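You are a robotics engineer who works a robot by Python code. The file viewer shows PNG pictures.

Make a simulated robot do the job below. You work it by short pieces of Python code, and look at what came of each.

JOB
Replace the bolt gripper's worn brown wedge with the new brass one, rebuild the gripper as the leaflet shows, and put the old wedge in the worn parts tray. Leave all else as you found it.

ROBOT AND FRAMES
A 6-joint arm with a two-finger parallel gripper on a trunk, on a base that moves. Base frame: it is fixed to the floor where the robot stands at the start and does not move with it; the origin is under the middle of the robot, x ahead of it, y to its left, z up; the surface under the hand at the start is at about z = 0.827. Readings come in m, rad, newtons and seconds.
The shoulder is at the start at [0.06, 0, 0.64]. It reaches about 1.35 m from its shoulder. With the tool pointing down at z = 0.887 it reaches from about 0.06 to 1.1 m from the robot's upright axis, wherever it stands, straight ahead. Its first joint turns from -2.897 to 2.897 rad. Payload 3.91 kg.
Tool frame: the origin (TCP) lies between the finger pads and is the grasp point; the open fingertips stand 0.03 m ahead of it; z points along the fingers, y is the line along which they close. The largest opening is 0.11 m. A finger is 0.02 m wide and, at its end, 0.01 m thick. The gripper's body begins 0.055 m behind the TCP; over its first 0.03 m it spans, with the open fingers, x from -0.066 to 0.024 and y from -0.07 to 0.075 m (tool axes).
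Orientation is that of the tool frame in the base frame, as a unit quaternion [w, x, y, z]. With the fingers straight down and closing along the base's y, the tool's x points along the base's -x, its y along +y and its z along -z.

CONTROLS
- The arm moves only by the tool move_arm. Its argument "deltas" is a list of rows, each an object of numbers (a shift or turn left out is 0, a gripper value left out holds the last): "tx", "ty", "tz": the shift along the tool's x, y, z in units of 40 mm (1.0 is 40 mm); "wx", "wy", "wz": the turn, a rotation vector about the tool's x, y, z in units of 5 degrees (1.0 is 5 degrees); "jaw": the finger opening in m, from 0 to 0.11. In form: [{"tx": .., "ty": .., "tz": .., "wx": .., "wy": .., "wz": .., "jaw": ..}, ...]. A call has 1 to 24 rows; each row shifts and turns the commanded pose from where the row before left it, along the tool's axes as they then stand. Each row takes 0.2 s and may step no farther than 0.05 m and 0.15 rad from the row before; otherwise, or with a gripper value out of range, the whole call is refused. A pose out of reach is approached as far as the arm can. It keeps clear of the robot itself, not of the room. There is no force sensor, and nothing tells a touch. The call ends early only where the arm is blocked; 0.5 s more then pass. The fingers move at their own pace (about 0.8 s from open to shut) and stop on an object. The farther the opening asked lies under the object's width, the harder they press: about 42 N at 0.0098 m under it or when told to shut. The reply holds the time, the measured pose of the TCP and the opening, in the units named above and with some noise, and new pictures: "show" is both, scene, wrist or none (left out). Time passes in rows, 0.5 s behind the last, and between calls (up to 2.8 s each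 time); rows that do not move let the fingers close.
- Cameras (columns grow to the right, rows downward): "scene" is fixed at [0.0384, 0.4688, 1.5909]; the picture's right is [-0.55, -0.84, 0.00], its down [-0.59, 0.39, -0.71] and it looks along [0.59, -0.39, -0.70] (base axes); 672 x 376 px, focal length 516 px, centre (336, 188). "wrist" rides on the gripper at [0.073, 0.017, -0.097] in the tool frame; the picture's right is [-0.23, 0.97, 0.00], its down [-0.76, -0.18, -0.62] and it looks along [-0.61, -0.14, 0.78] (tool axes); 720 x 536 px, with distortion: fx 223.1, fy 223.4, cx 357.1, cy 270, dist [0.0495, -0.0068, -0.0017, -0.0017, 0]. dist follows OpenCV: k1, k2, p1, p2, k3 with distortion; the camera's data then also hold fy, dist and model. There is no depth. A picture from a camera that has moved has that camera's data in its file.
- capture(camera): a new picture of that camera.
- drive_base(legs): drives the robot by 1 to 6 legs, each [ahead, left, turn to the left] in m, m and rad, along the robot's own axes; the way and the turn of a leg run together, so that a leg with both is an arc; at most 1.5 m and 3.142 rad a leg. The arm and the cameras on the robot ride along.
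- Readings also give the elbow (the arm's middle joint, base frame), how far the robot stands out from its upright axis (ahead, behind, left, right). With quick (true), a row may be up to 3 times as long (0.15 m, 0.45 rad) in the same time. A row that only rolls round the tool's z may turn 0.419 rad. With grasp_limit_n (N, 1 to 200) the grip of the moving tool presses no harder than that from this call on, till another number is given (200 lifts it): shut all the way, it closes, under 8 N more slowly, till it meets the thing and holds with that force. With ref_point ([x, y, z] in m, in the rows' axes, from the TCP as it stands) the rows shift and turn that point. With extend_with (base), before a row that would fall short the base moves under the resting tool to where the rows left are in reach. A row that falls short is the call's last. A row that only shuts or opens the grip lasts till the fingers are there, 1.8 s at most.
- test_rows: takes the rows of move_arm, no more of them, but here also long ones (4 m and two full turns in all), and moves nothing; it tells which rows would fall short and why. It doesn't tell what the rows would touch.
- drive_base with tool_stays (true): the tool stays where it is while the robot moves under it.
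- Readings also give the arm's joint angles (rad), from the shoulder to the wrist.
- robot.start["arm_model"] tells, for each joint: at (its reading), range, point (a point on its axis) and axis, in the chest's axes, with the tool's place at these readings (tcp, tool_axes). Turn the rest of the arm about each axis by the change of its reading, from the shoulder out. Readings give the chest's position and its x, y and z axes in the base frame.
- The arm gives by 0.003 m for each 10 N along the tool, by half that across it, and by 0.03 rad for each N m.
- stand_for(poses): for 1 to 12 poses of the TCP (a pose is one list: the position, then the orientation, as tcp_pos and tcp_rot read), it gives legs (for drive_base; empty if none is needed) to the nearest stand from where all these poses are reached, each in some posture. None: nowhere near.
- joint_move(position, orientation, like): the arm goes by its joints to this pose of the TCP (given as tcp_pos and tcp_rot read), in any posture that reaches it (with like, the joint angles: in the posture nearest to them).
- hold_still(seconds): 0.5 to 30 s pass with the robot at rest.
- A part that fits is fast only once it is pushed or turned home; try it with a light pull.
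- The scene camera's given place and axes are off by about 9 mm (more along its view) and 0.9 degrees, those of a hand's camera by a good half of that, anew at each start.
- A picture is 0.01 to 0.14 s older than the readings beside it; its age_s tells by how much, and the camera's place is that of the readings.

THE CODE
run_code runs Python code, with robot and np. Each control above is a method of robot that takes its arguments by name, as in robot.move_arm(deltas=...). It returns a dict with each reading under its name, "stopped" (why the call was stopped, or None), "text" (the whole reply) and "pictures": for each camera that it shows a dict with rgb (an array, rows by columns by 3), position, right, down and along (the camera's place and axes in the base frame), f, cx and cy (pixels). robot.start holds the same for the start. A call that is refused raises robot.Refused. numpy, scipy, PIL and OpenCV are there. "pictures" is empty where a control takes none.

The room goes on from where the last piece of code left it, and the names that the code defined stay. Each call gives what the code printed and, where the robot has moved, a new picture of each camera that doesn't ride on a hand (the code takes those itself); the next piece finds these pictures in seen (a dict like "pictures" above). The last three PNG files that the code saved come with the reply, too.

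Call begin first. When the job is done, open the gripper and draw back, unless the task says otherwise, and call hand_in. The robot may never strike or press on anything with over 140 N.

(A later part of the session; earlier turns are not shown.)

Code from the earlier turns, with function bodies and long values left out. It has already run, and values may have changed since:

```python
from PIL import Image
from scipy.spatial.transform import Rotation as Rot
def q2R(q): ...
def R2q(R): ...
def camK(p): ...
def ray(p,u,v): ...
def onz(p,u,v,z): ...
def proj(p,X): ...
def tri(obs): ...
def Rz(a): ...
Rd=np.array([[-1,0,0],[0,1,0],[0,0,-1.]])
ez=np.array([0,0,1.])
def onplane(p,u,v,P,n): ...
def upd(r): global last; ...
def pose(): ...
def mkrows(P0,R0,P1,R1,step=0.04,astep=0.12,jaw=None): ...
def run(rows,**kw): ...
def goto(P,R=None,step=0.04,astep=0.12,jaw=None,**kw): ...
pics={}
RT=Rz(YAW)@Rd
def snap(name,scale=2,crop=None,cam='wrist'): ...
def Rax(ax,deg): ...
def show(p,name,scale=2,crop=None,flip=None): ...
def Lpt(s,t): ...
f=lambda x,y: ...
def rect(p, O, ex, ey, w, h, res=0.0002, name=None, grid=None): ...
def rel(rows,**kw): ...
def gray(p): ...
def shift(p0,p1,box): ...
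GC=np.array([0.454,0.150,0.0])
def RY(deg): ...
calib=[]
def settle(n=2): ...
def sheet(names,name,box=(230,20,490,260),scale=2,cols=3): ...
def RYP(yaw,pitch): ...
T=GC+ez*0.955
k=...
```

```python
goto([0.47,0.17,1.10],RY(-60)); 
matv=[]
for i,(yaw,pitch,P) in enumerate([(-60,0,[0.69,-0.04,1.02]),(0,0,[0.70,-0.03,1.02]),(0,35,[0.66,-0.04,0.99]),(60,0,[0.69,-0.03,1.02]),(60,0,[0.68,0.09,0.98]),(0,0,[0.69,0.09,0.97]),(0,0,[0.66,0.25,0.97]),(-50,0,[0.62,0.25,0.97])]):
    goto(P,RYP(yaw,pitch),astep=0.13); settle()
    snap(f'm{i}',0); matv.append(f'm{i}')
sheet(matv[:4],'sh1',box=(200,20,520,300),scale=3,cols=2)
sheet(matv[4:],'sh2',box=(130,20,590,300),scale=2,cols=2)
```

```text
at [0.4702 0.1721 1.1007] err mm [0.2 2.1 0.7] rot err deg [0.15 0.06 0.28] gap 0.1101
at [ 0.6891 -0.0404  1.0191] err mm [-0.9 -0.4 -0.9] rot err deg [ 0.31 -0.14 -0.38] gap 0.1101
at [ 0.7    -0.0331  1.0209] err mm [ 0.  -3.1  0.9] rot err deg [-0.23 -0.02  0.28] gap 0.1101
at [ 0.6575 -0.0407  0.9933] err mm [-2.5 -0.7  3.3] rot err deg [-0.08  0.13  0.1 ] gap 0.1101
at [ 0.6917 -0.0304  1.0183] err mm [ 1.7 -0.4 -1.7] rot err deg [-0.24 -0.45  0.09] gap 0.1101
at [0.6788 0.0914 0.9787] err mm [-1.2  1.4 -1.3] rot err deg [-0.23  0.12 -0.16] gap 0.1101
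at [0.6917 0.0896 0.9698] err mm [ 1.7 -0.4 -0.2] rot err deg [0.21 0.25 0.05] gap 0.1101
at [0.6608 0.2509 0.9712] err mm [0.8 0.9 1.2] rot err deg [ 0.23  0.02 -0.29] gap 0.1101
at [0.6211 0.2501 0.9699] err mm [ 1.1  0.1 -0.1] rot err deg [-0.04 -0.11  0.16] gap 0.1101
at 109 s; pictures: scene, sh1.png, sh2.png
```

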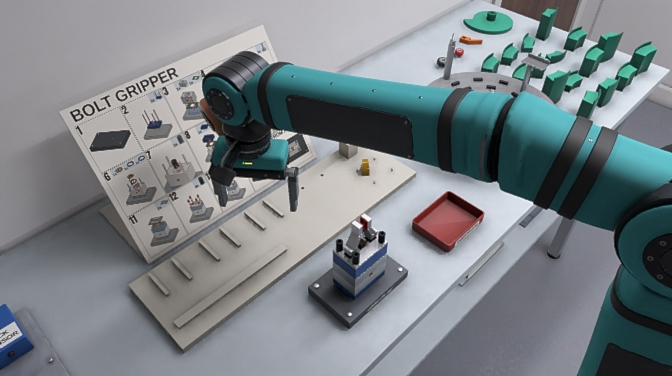

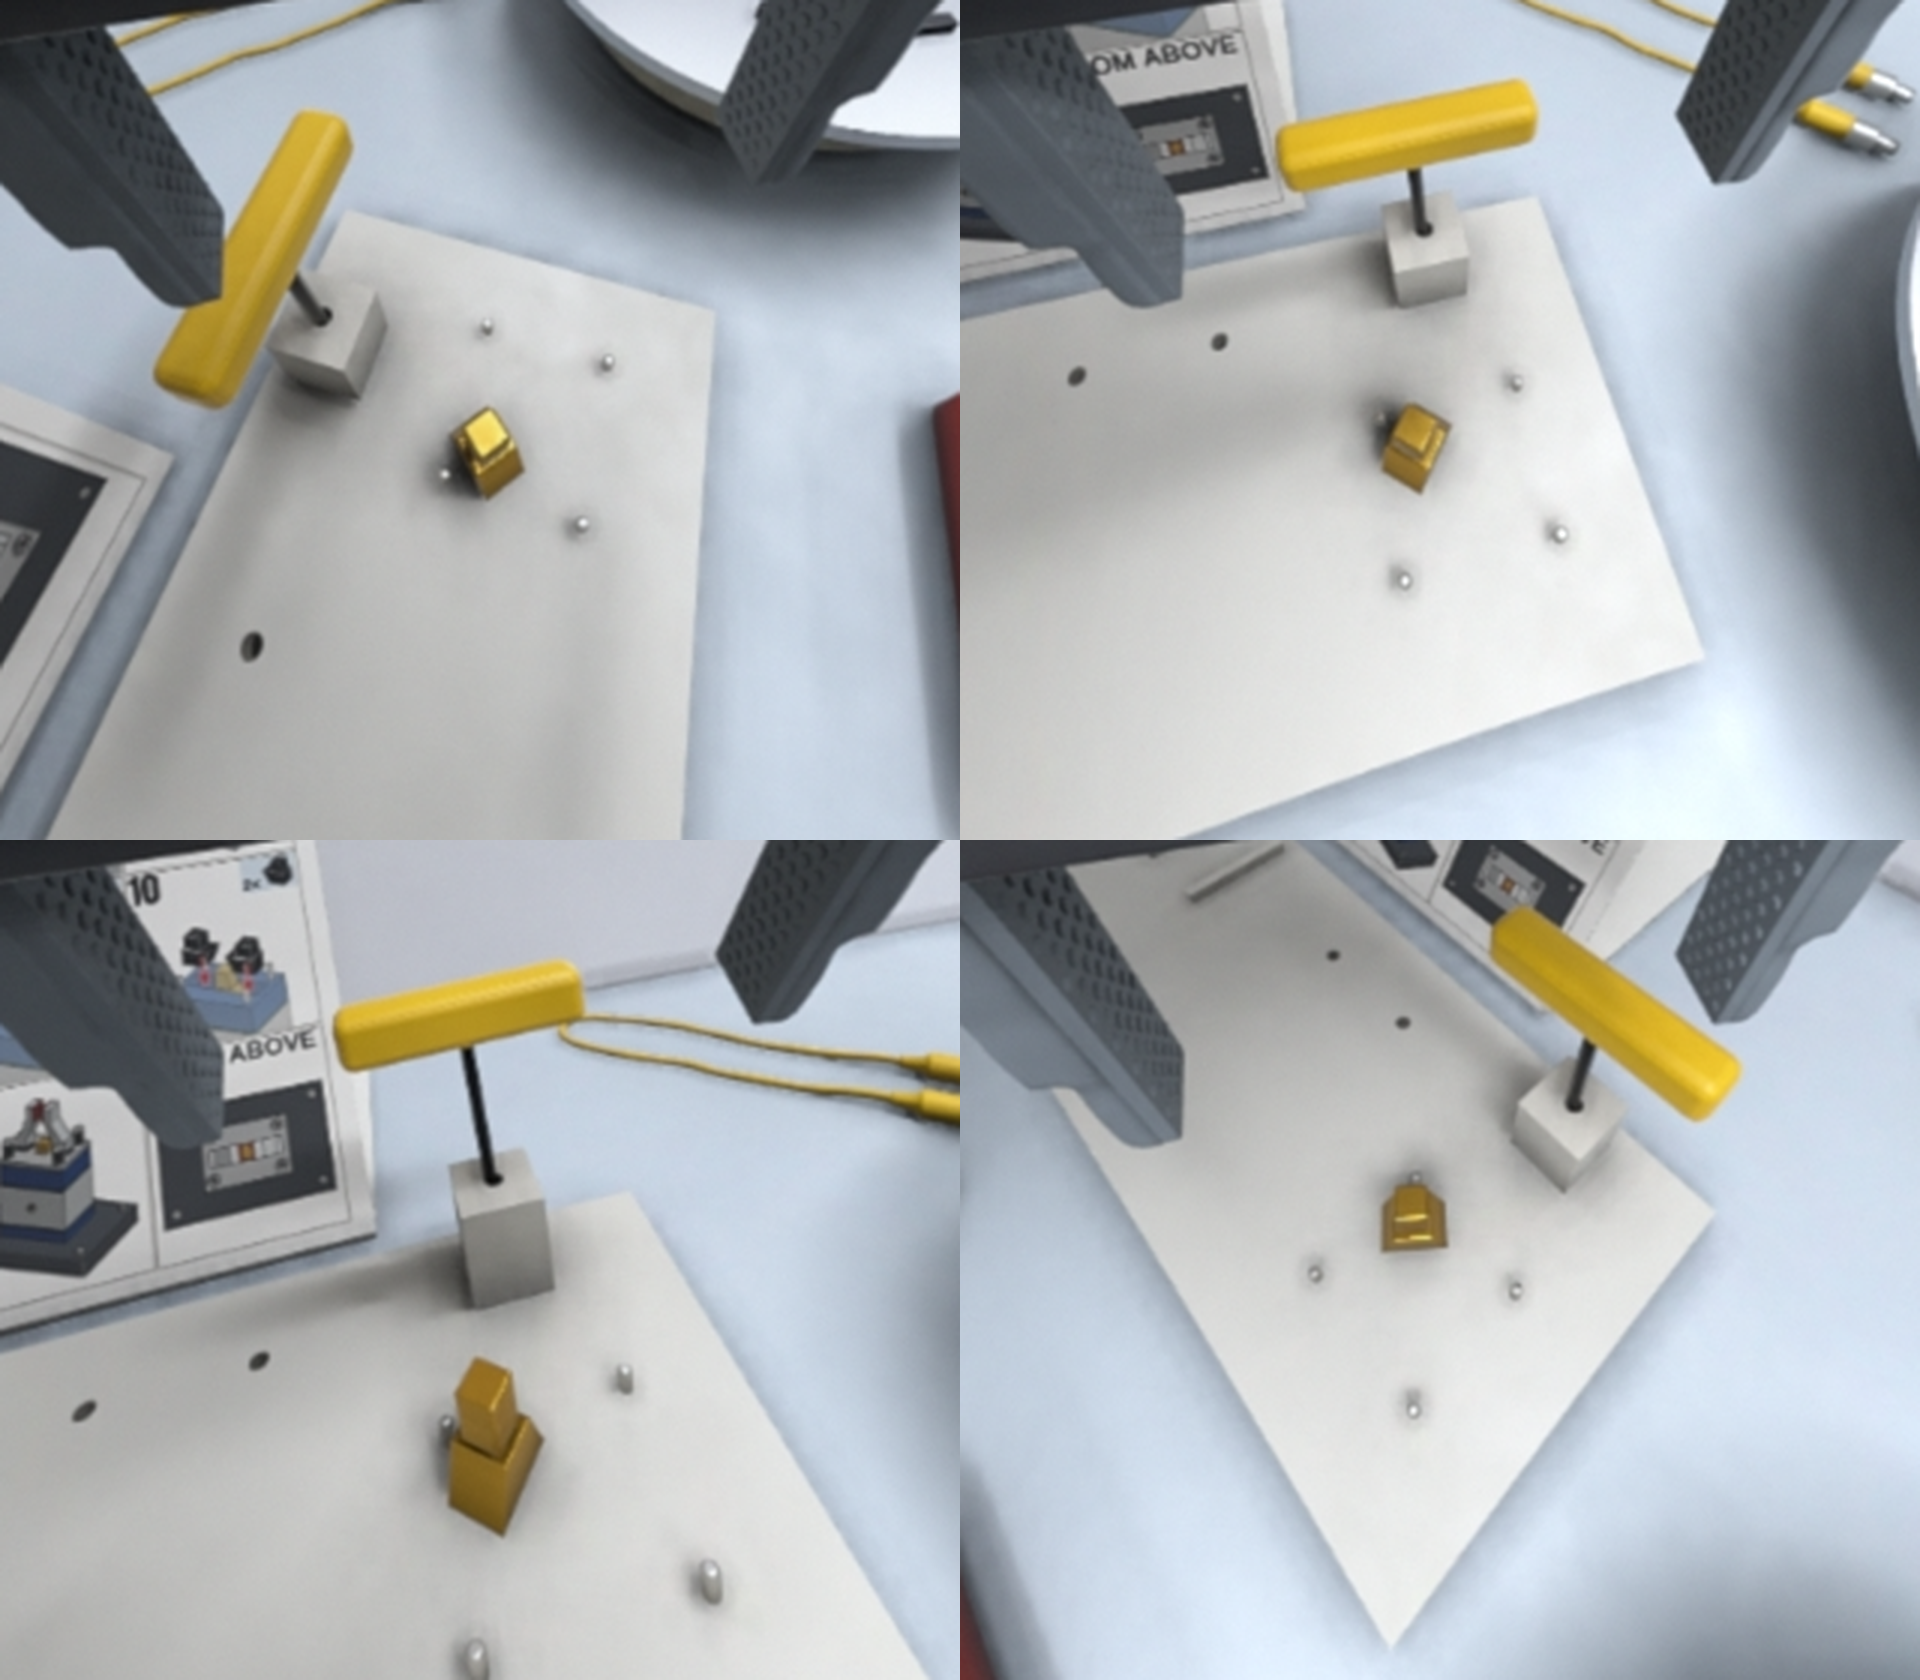

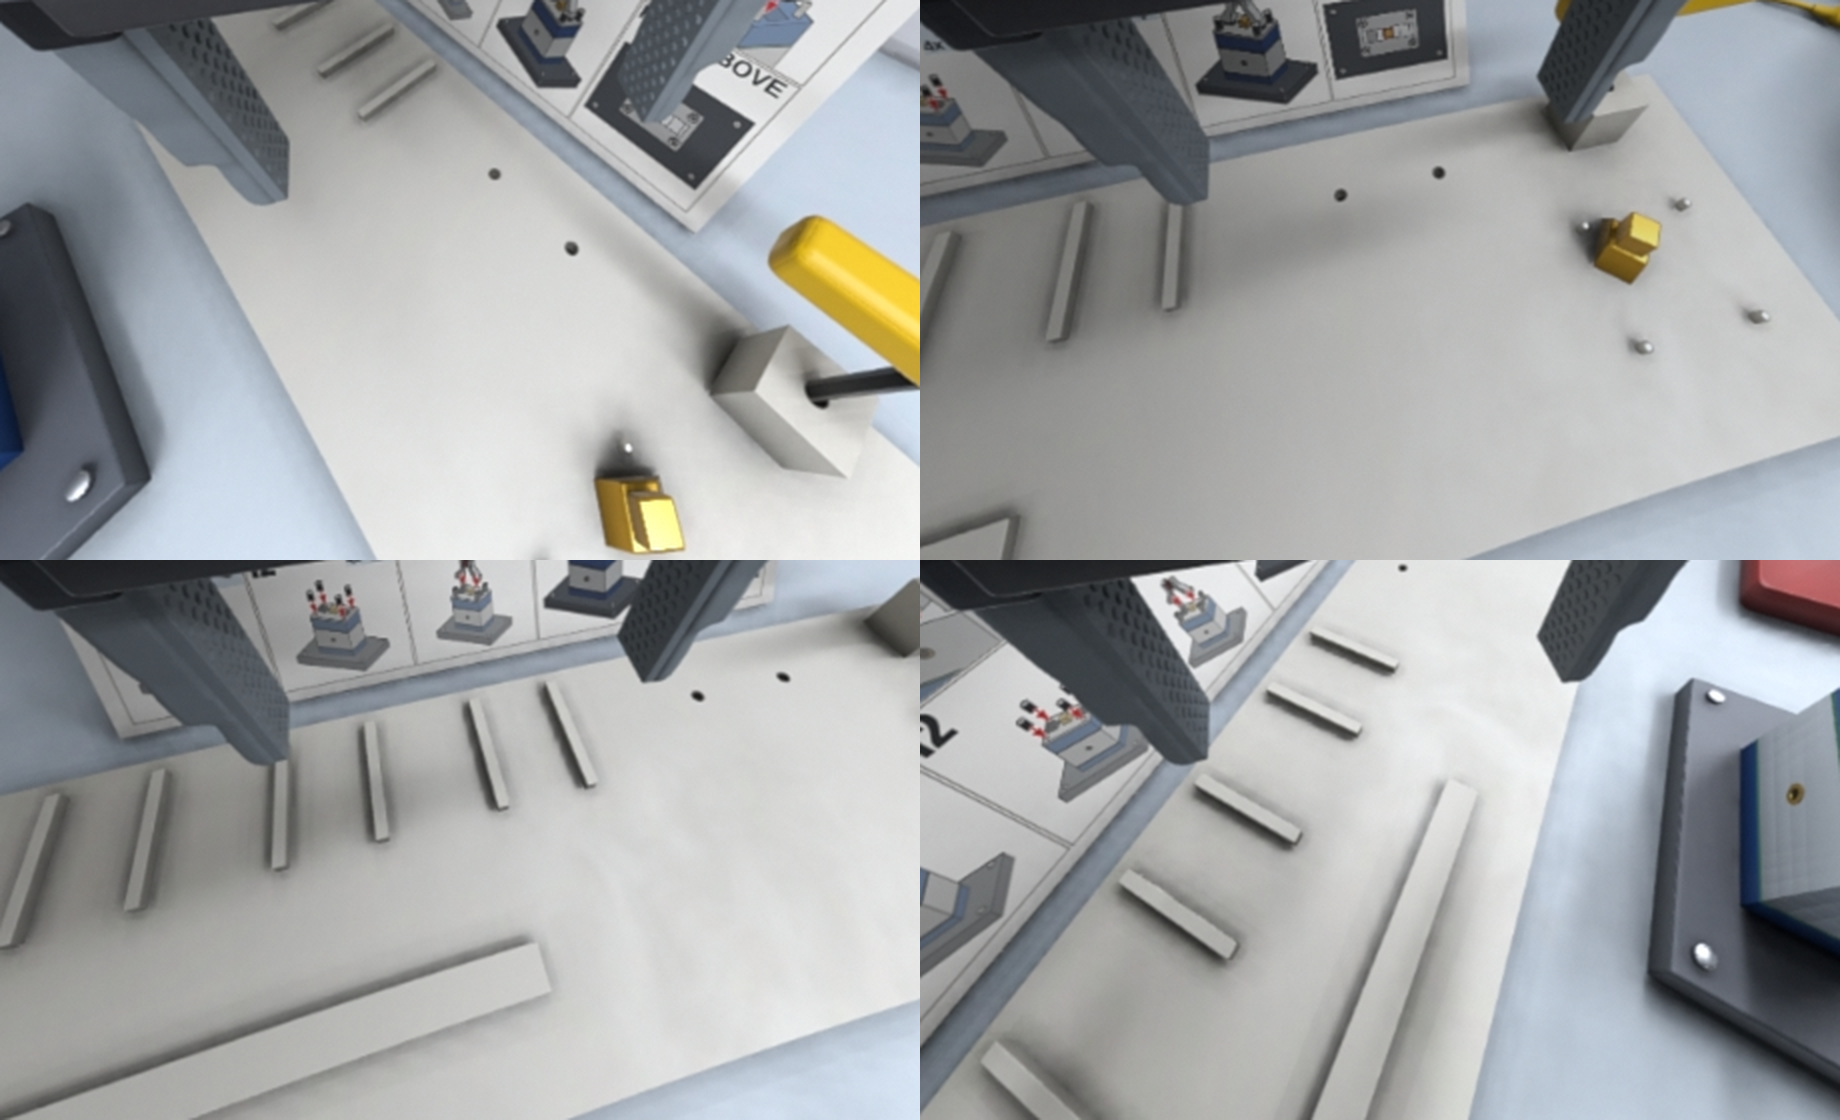

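```python
from scipy.optimize import least_squares
def tile(box,sc,x,y):
    w=(box[2]-box[0])*sc;h=(box[3]-box[1])*sc
    return box[2]-(x%w)/sc-.5, box[3]-(y%h)/sc-.5
B1=((230,20,490,260),2.4);B2=((250,30,470,260),3);B3=((200,20,520,300),3);B4=((130,20,590,300),2)
raw={
'c0':(B1,dict(bLB=(205,174),bLF=(220,336),bRF=(466,268),nLB=(250,120),nRB=(389,89),nRF=(417,175),nLF=(264,211))),
'c1':(B1,dict(bLB=(804,330),bLF=(941,447),bRF=(1059,185),nLB=(854,237),nLF=(938,299),nRF=(1018,148),nRB=(941,101))),
'c2':(B1,dict(bLB=(1506,413),bLF=(1671,361),bRB=(1471,135),nLB=(1524,264),nLF=(1624,239),nRB=(1497,105),nRF=(1581,86))),
'c3':(B1,dict(bRB=(172,840),bLB=(396,1018),bLF=(461,841),nRB=(222,781),nRF=(277,698),nLF=(411,781),nLB=(367,883))),
'c4':(B1,dict(bLB=(897,1113),bLF=(1069,1053),bRB=(858,792),nLB=(923,992),nLF=(1026,959),nRB=(891,799),nRF=(978,774))),
'c5':(B1,dict(bLB=(1447,849),bLF=(1464,1061),bRF=(1748,968),nLB=(1501,829),nRB=(1663,787),nRF=(1702,907),nLF=(1518,962))),
'c6':(B1,dict(bLF=(189,246),bRF=(411,417),bRB=(473,249),nLF=(244,181),nLB=(297,105),nRB=(429,184),nRF=(385,276))),
'c7':(B1,dict(bRF=(904,413),bRB=(1068,362),bLF=(863,138),nRF=(928,263),nRB=(1027,238),nLF=(896,105))),
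'c8':(B1,dict(bRF=(193,928),bRB=(336,1050),bLB=(451,775),nRF=(249,834),nRB=(339,898),nLB=(416,741),nLF=(336,693))),
'c9':(B1,dict(bRF=(885,885),bRB=(1034,843),bLF=(852,654),nRF=(903,728),nRB=(991,707),nLF=(879,602))),
'c10':(B2,dict(nRF=(346,446),nRB=(494,409),nLF=(308,267),bLF=(280,446))),
'c11':(B2,dict(nLF=(925,321),nRB=(1170,288),nRF=(1130,398),bLF=(853,611))),
'c12':(B2,dict(nLF=(1585,372),nRF=(1811,313),nRB=(1767,243),nLB=(1579,291),bLB=(1531,575),bRB=(1881,467),h1=(1763,218),h2=(1838,201))),
'c13':(B2,dict(nLB=(242,1070),nLF=(358,1137),nRF=(464,963),bRF=(581,1167),h1=(130,924),h2=(194,874))),
'c14':(B2,dict(nLB=(942,1139),nLF=(1095,1110),nRB=(936,942),nRF=(1047,922))),
'm0':(B3,dict(mBR=(347,210),mFR=(714,312),h2=(251,647),pBR=(488,326),pFR=(608,362),pFL=(582,523),pBL=(445,474))),
'm1':(B3,dict(mBR=(1537,197),mFR=(1704,658),h1=(1077,376),h2=(1219,342),pBR=(1517,382),pFR=(1560,534),pFL=(1405,580),pBL=(1381,417))),
'm2':(B3,dict(mBR=(631,1192),h1=(84,1411),h2=(259,1361))),
'm3':(B3,dict(mBR=(1715,1212),mFR=(1391,1648),h1=(1333,955),h2=(1402,1022),pFL=(1316,1274),pBR=(1516,1291),pFR=(1413,1410))),
'm4':(B4,dict(h1=(494,174),h2=(571,248),bRB=(79,486))),
'm5':(B4,dict(h1=(1340,195),h2=(1438,173),pFL=(1646,346),pFR=(1762,316),pBR=(1685,203),pBL=(1585,226))),
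'm6':(B4,dict(h1=(697,696),h2=(783,677))),
'm7':(B4,dict(bLB=(1705,955),bRB=(1715,695))),
}
obs=[(n,k_,*tile(*B,*xy)) for n,(B,d) in raw.items() for k_,xy in d.items()]
names=list(raw); pn=sorted({o[1] for o in obs})
# given mount
Rs=[];ts=[]
for n in names:
    p=pics[n];K,D,Rc,c=camK(p);P,R=p['tcp'];Rs.append(R.T@Rc);ts.append(R.T@(c-P))
Rm0=Rot.from_matrix(Rs).mean().as_matrix();tm0=np.mean(ts,0)
print(tm0,np.std(ts,0)*1000,np.degrees(np.std([Rot.from_matrix(Rm0.T@x).as_rotvec() for x in Rs],0)))
def rv(v): return Rot.from_rotvec(v).as_matrix()
def readpose(p):
    K,D,Rc,c=camK(p);P,R=p['tcp'];R2=Rc@Rm0.T;P2=c-R2@tm0
    return (P+P2)/2,Rot.from_matrix([R,R2]).mean().as_matrix()
KK,DD,_,_=camK(pics['c0'])
def pj(Xc):
    x=Xc[...,0]/Xc[...,2];y=Xc[...,1]/Xc[...,2];r2=x*x+y*y
    k1,k2,p1,p2,k3=DD;g=1+k1*r2+k2*r2*r2
    return np.stack([KK[0,0]*(x*g+2*p1*x*y+p2*(r2+2*x*x))+KK[0,2],KK[1,1]*(y*g+p1*(r2+2*y*y)+2*p2*x*y)+KK[1,2]],-1)
rp={n:readpose(pics[n]) for n in names}
X0=np.array([tri([(pics[o[0]],o[2],o[3]) for o in obs if o[1]==q])[0] for q in pn])
def res(x):
    Rm=Rm0@rv(x[:3]);tm=tm0+x[3:6];X=x[6:6+3*len(pn)].reshape(-1,3);d=x[6+3*len(pn):].reshape(-1,6)
    out=[];cams={}
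    for i,n in enumerate(names):
        P,R=rp[n];R=rv(d[i,:3])@R;P=P+d[i,3:];cams[n]=(R@Rm,P+R@tm)
    for n,q,u,v in obs:
        Rc,c=cams[n];out+=list((pj(Rc.T@(X[pn.index(q)]-c))-[u,v])/0.4)
    return np.r_[out,(d[:,:3]/0.002).ravel(),(d[:,3:]/0.0006).ravel(),x[:3]/0.01,x[3:6]/0.005]
x0=np.r_[np.zeros(6),X0.ravel(),np.zeros(6*len(names))]
s=least_squares(res,x0,loss='soft_l1',x_scale=1e-3)
x=s.x;print('mount rot deg',np.degrees(x[:3]),'t mm',x[3:6]*1000)
cov=np.linalg.inv(s.jac.T@s.jac);print('sd',np.degrees(np.sqrt(np.diag(cov))[:3]),np.sqrt(np.diag(cov))[3:6]*1000)
rr=s.fun[:2*len(obs)].reshape(-1,2)*0.4;print('rms px',rr.std())
for o,e in zip(obs,rr):
    if np.abs(e).max()>0.9: print(o[:2],e)
PT=dict(zip(pn,x[6:6+3*len(pn)].reshape(-1,3)))
for q in pn: print(q,PT[q])
d=x[6+3*len(pn):].reshape(-1,6);print(np.degrees(d[:,:3]).std(0),d[:,3:].std(0)*1000)
Rm=Rm0@rv(x[:3]);tm=tm0+x[3:6]
est={n:(rp[n][0]+d[i,3:],rv(d[i,:3])@rp[n][1]) for i,n in enumerate(names)}
```

```text
[ 0.0733  0.0172 -0.0983] [0.9874 1.0565 0.8029] [0.0788 0.0833 0.0675]
mount rot deg [ 0.2696  0.0443 -0.0914] t mm [-4.1138 -0.2485 -0.584 ]
sd [0.101 0.083 0.079] [0.5256 0.3481 0.7953]
rms px 0.24137703484126968
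('c4', 'nRB') [0.0982 1.1225]
('c10', 'nRF') [-0.0137 -1.249 ]
('c11', 'bLF') [-0.9471 -0.1526]
bLB [0.4849 0.2204 0.8444]
bLF [0.4083 0.2047 0.8436]
bRB [0.5104 0.0947 0.844 ]
bRF [0.434  0.0791 0.8431]
h1 [0.7115 0.1148 0.8347]
h2 [0.7224 0.061  0.8345]
mBR [ 0.7857 -0.0791  0.8346]
mFR [ 0.6206 -0.1126  0.8345]
nLB [0.471  0.1827 0.9502]
nLF [0.4358 0.1757 0.9503]
nRB [0.483  0.1243 0.9501]
nRF [0.4476 0.1173 0.9502]
pBL [ 0.6905 -0.0076  0.8404]
pBR [ 0.7012 -0.0608  0.8404]
pFL [ 0.6417 -0.0173  0.8399]
pFR [ 0.6524 -0.0707  0.8404]
[0.0437 0.0244 0.031 ] [0.3038 0.4162 0.3022]
at 109 s; pictures: none, as the robot has not moved
```

```python
_camK0=camK
def readpose(p):
    K,D,Rc,c=_camK0(p);P,R=p['tcp'];R2=Rc@Rm0.T;P2=c-R2@tm0
    return (P+P2)/2,Rot.from_matrix([R,R2]).mean().as_matrix()
def camK(p):
    if 'dist' in p and 'tcp' in p:
        if 'T' not in p: p['T']=readpose(p)
        P,R=p['T']; return KK,DD,R@Rm,P+R@tm
    return _camK0(p)
def proj(p,X):
    K,d,Rc,c=camK(p); X=np.atleast_2d(np.array(X,float)); Xc=(X-c)@Rc
    if 'dist' in p: return pj(Xc)
    return Xc[:,:2]/Xc[:,2:]*K[0,0]+[K[0,2],K[1,2]]
for n in names: pics[n]['T']=est[n]
YAW=np.radians(11.5); RA=Rz(YAW); ea=RA[:,0];eb=RA[:,1]; RT=RA@Rd
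OA=np.mean([PT[q] for q in ['nLB','nLF','nRB','nRF']],0)*[1,1,0]
def W(a,b=None,z=None):
    v=np.array(a if b is None else [a,b,z],float); return OA+(v/1000)@RA.T
def A(X): return ((np.array(X)-OA)@RA)*1000
for q in pn: print(q,A(PT[q]).round(1))
from PIL import ImageDraw
def gridded(im,x0,y0,sx,sy,res,step=10):
    # x0,y0 label at top-left; sx,sy sign
    I=Image.fromarray(im);d=ImageDraw.Draw(I);h,w=im.shape[:2]
    for v in range(-1000,1500,step):
        x=(v-x0)*sx/res
        if 0<=x<w:
            d.text((x+2,0),str(v),fill=(255,255,0)); d.line([x,0,x,12],fill=(255,255,0))
            for v2 in range(-1000,1500,step):
                y=(v2-y0)*sy/res
                if 0<=y<h: d.line([x-3,y,x+3,y],fill=(0,255,0)); d.line([x,y-3,x,y+3],fill=(0,255,0))
        y=(v-y0)*sy/res
        if 0<=y<h: d.text((0,y+2),str(v),fill=(255,255,0)); d.line([0,y,12,y],fill=(255,255,0))
    return np.array(I)
def gam(im,g): return (255*(im/255.)**g).astype(np.uint8)
def topv(p,z,a0,a1,b0,b1,res=0.1,g=1,step=10):
    return gridded(gam(rect(p,W(a1,b1,z),-eb,-ea,(b1-b0)/1000,(a1-a0)/1000,res/1000),g),b1,a1,-1,-1,res,step)
def frontv(p,a,b0,b1,z0,z1,res=0.1,g=1,step=10):
    return gridded(gam(rect(p,W(a,b1,z1),-eb,-ez,(b1-b0)/1000,(z1-z0)/1000,res/1000),g),b1,z1,-1,-1,res,step)
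def sidev(p,b,a0,a1,z0,z1,res=0.1,g=1,step=10):
    return gridded(gam(rect(p,W(a0,b,z1),ea,-ez,(a1-a0)/1000,(z1-z0)/1000,res/1000),g),a0,z1,1,-1,res,step)
def save(ims,name,cols=None):
    if not isinstance(ims,list): ims=[ims]
    cols=cols or len(ims); h=max(i.shape[0] for i in ims);w=max(i.shape[1] for i in ims)
    ims=[np.pad(i,((0,h-i.shape[0]),(0,w-i.shape[1]),(0,0))) for i in ims]
    while len(ims)%cols: ims.append(ims[0]*0)
    Image.fromarray(np.vstack([np.hstack(ims[i:i+cols]) for i in range(0,len(ims),cols)])).save(name+'.png')
save([frontv(pics['c12'],-25.5,-45,45,860,960,0.1),frontv(pics['c12'],-8,-45,45,920,1000,0.1)],'o1')
save([topv(pics[n],930,-35,35,-45,45,0.1,0.6) for n in ['c5','c4','c7','c8']],'o2',2)
```

```text
bLB [ 39.1  63.9 844.4]
bLF [-39.2  63.8 843.6]
bRB [ 39.  -64.4 844. ]
bRF [-39.  -64.4 843.1]
h1 [240.  -84.8 834.7]
h2 [ 240.  -139.7  834.5]
mBR [ 274.1 -289.6  834.6]
mFR [ 105.6 -289.5  834.5]
nLB [ 18.   29.7 950.2]
nLF [-18.   29.9 950.3]
nRB [ 18.  -29.9 950.1]
nRF [-18.  -29.7 950.2]
pBL [ 195.1 -200.5  840.4]
pBR [ 195.  -254.8  840.4]
pFL [ 145.3 -200.3  839.9]
pFR [ 145.1 -254.8  840.4]
at 109 s; pictures: o1.png, o2.png
```

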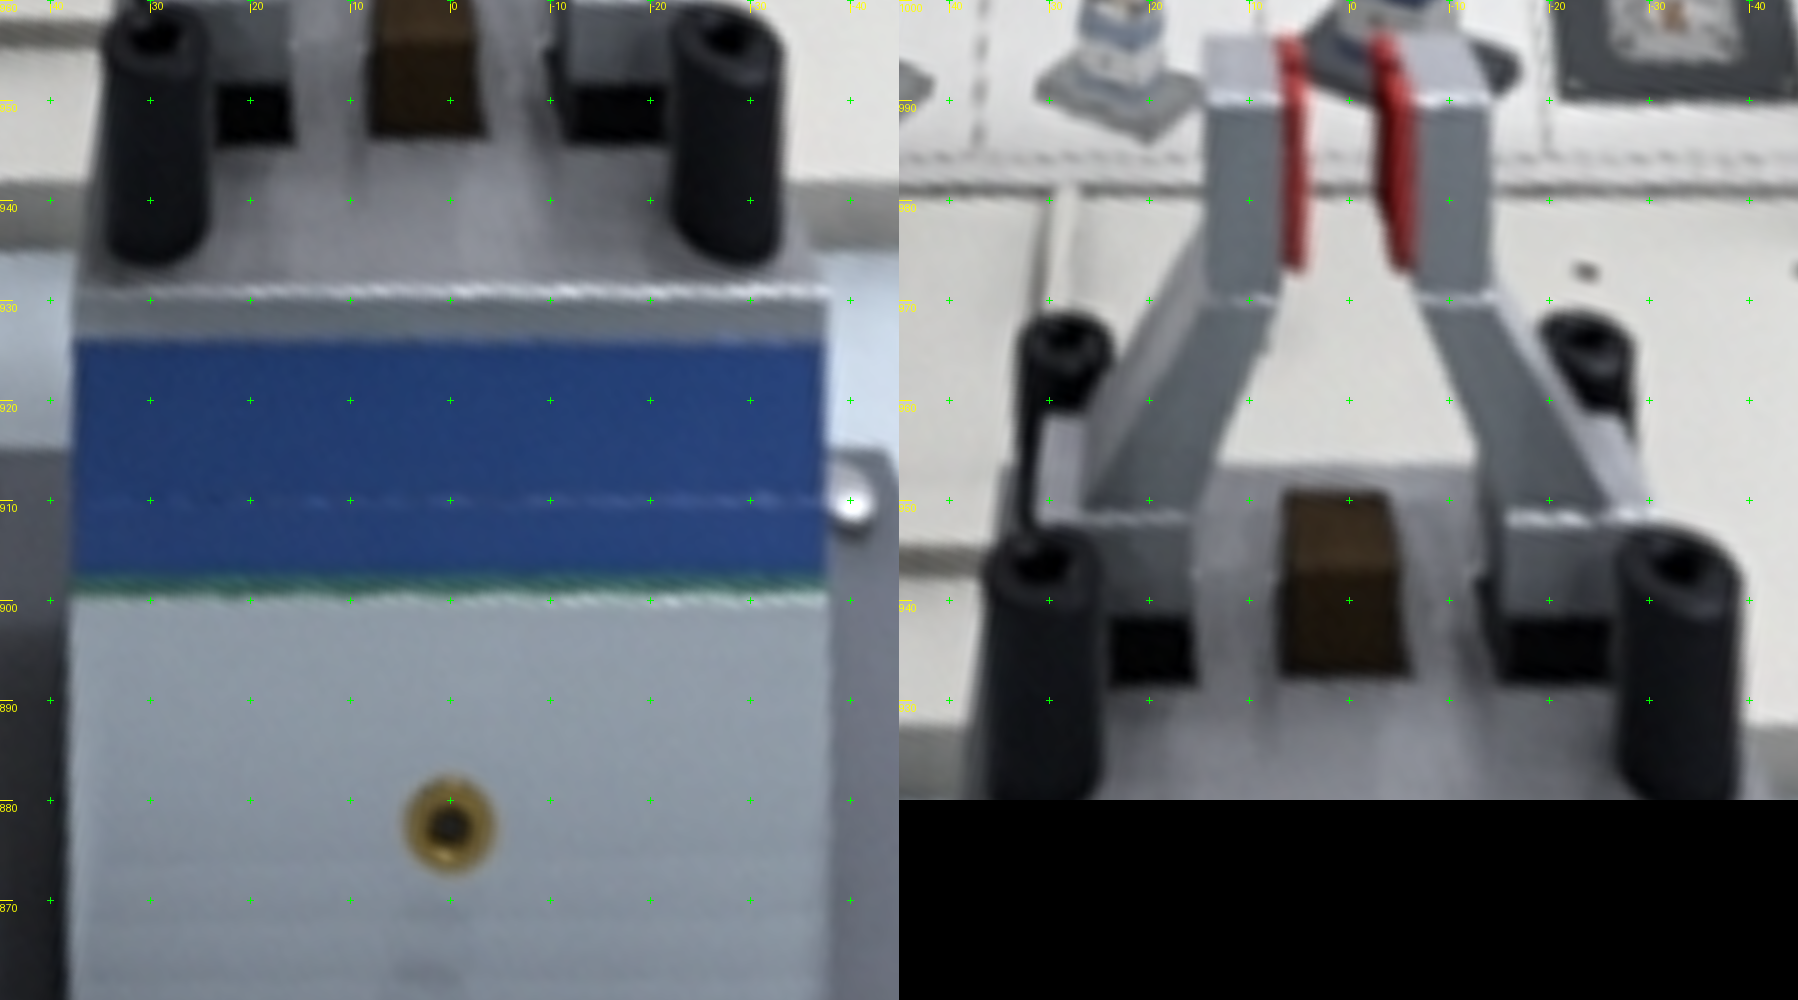

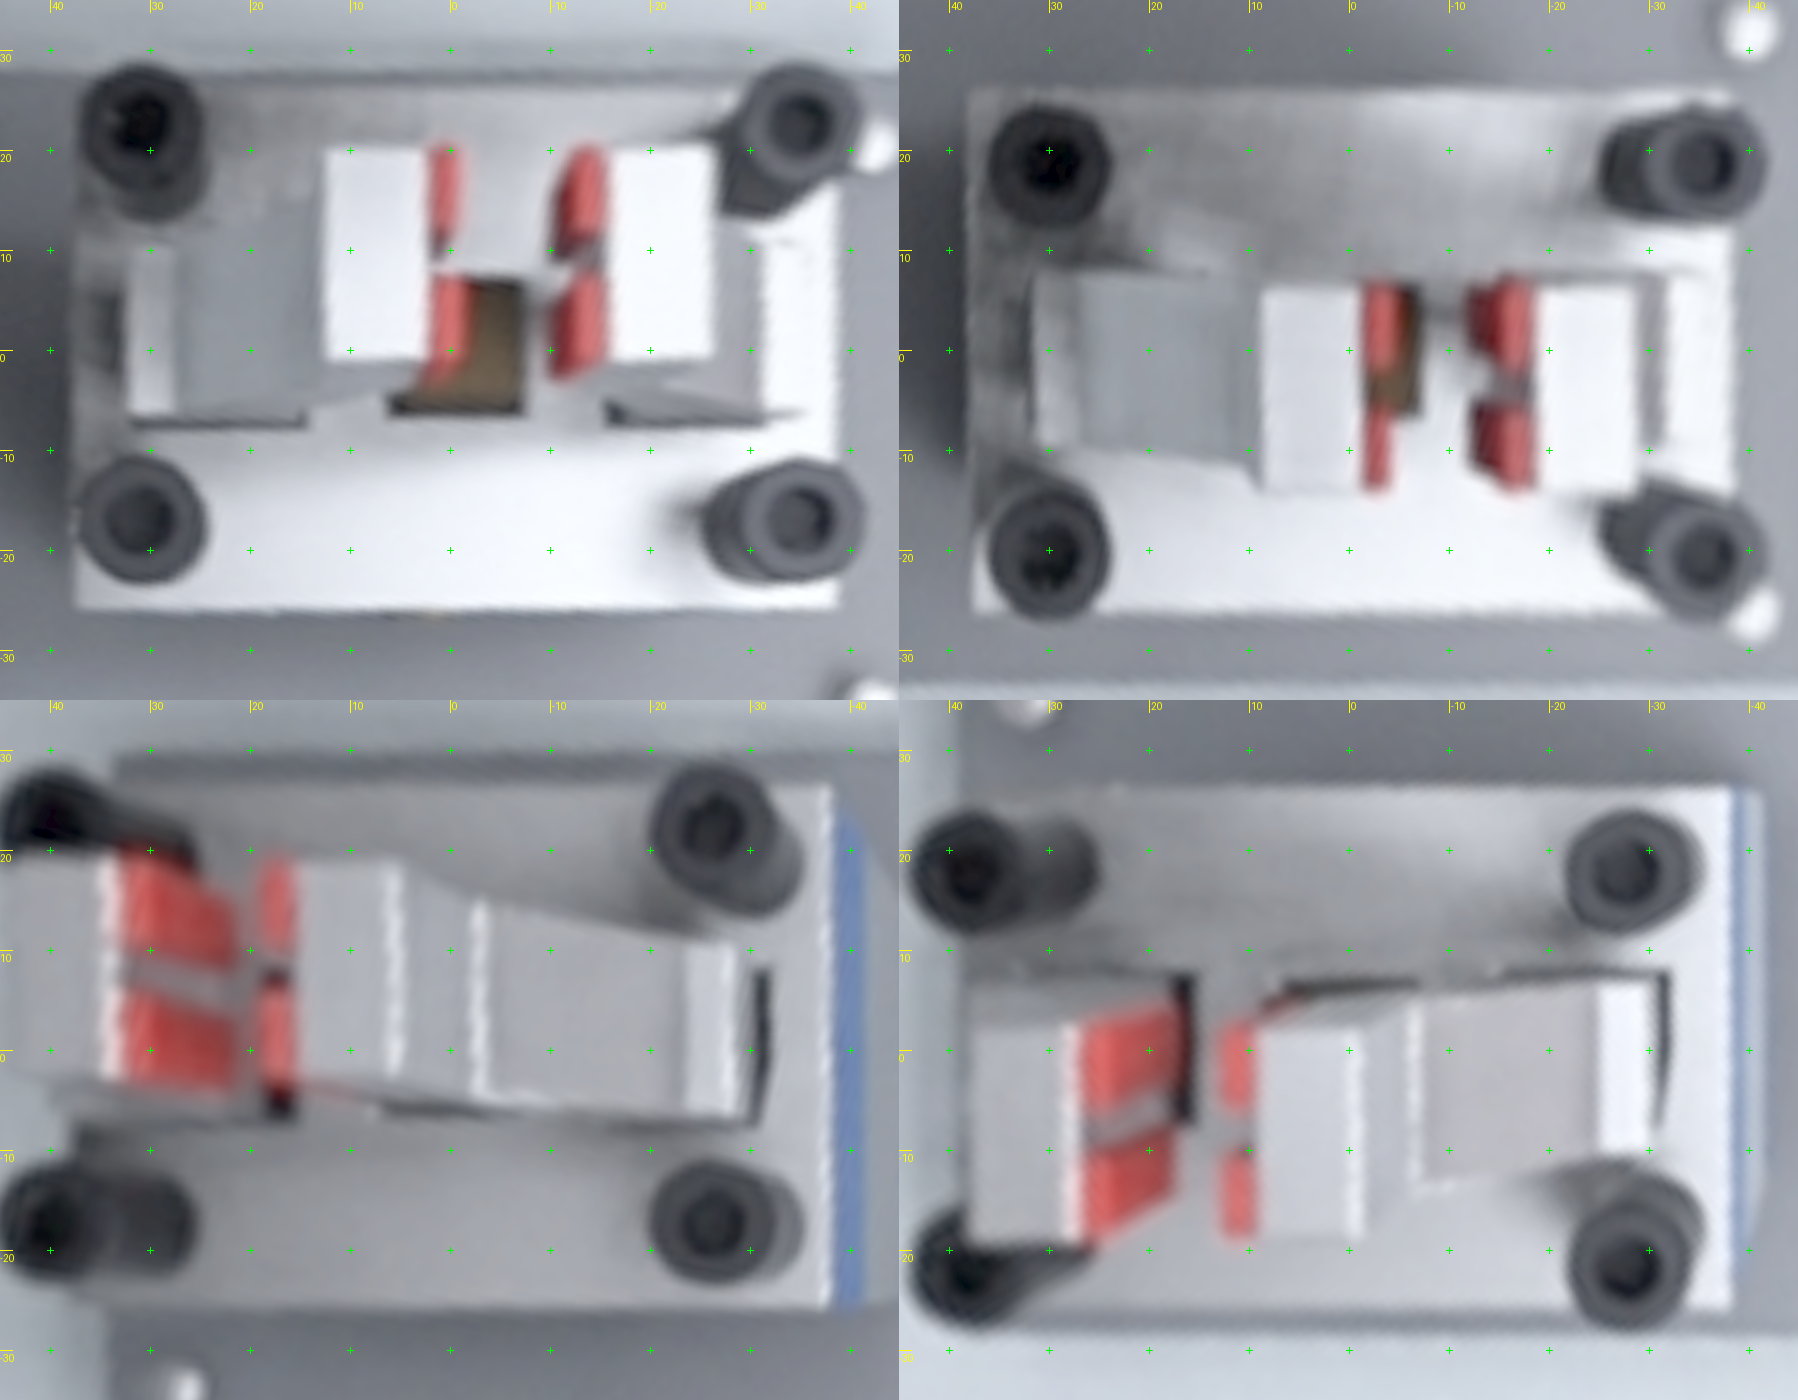

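```python
save([topv(pics['c5'],842,-60,60,-85,85,0.2,0.7),topv(pics['c9'],842,-60,60,-85,85,0.2,0.7),frontv(pics['c11'],-26,-85,85,820,940,0.2),sidev(pics['c11'],-38,-85,85,820,940,0.2)],'o1',2)
save([topv(pics['m6'],838.5,90,290,-60,330,0.25,1),topv(pics['m1'],834.6,90,290,-300,-60,0.25,1)],'o2',1)
```

```text
at 109 s; pictures: o1.png, o2.png
```

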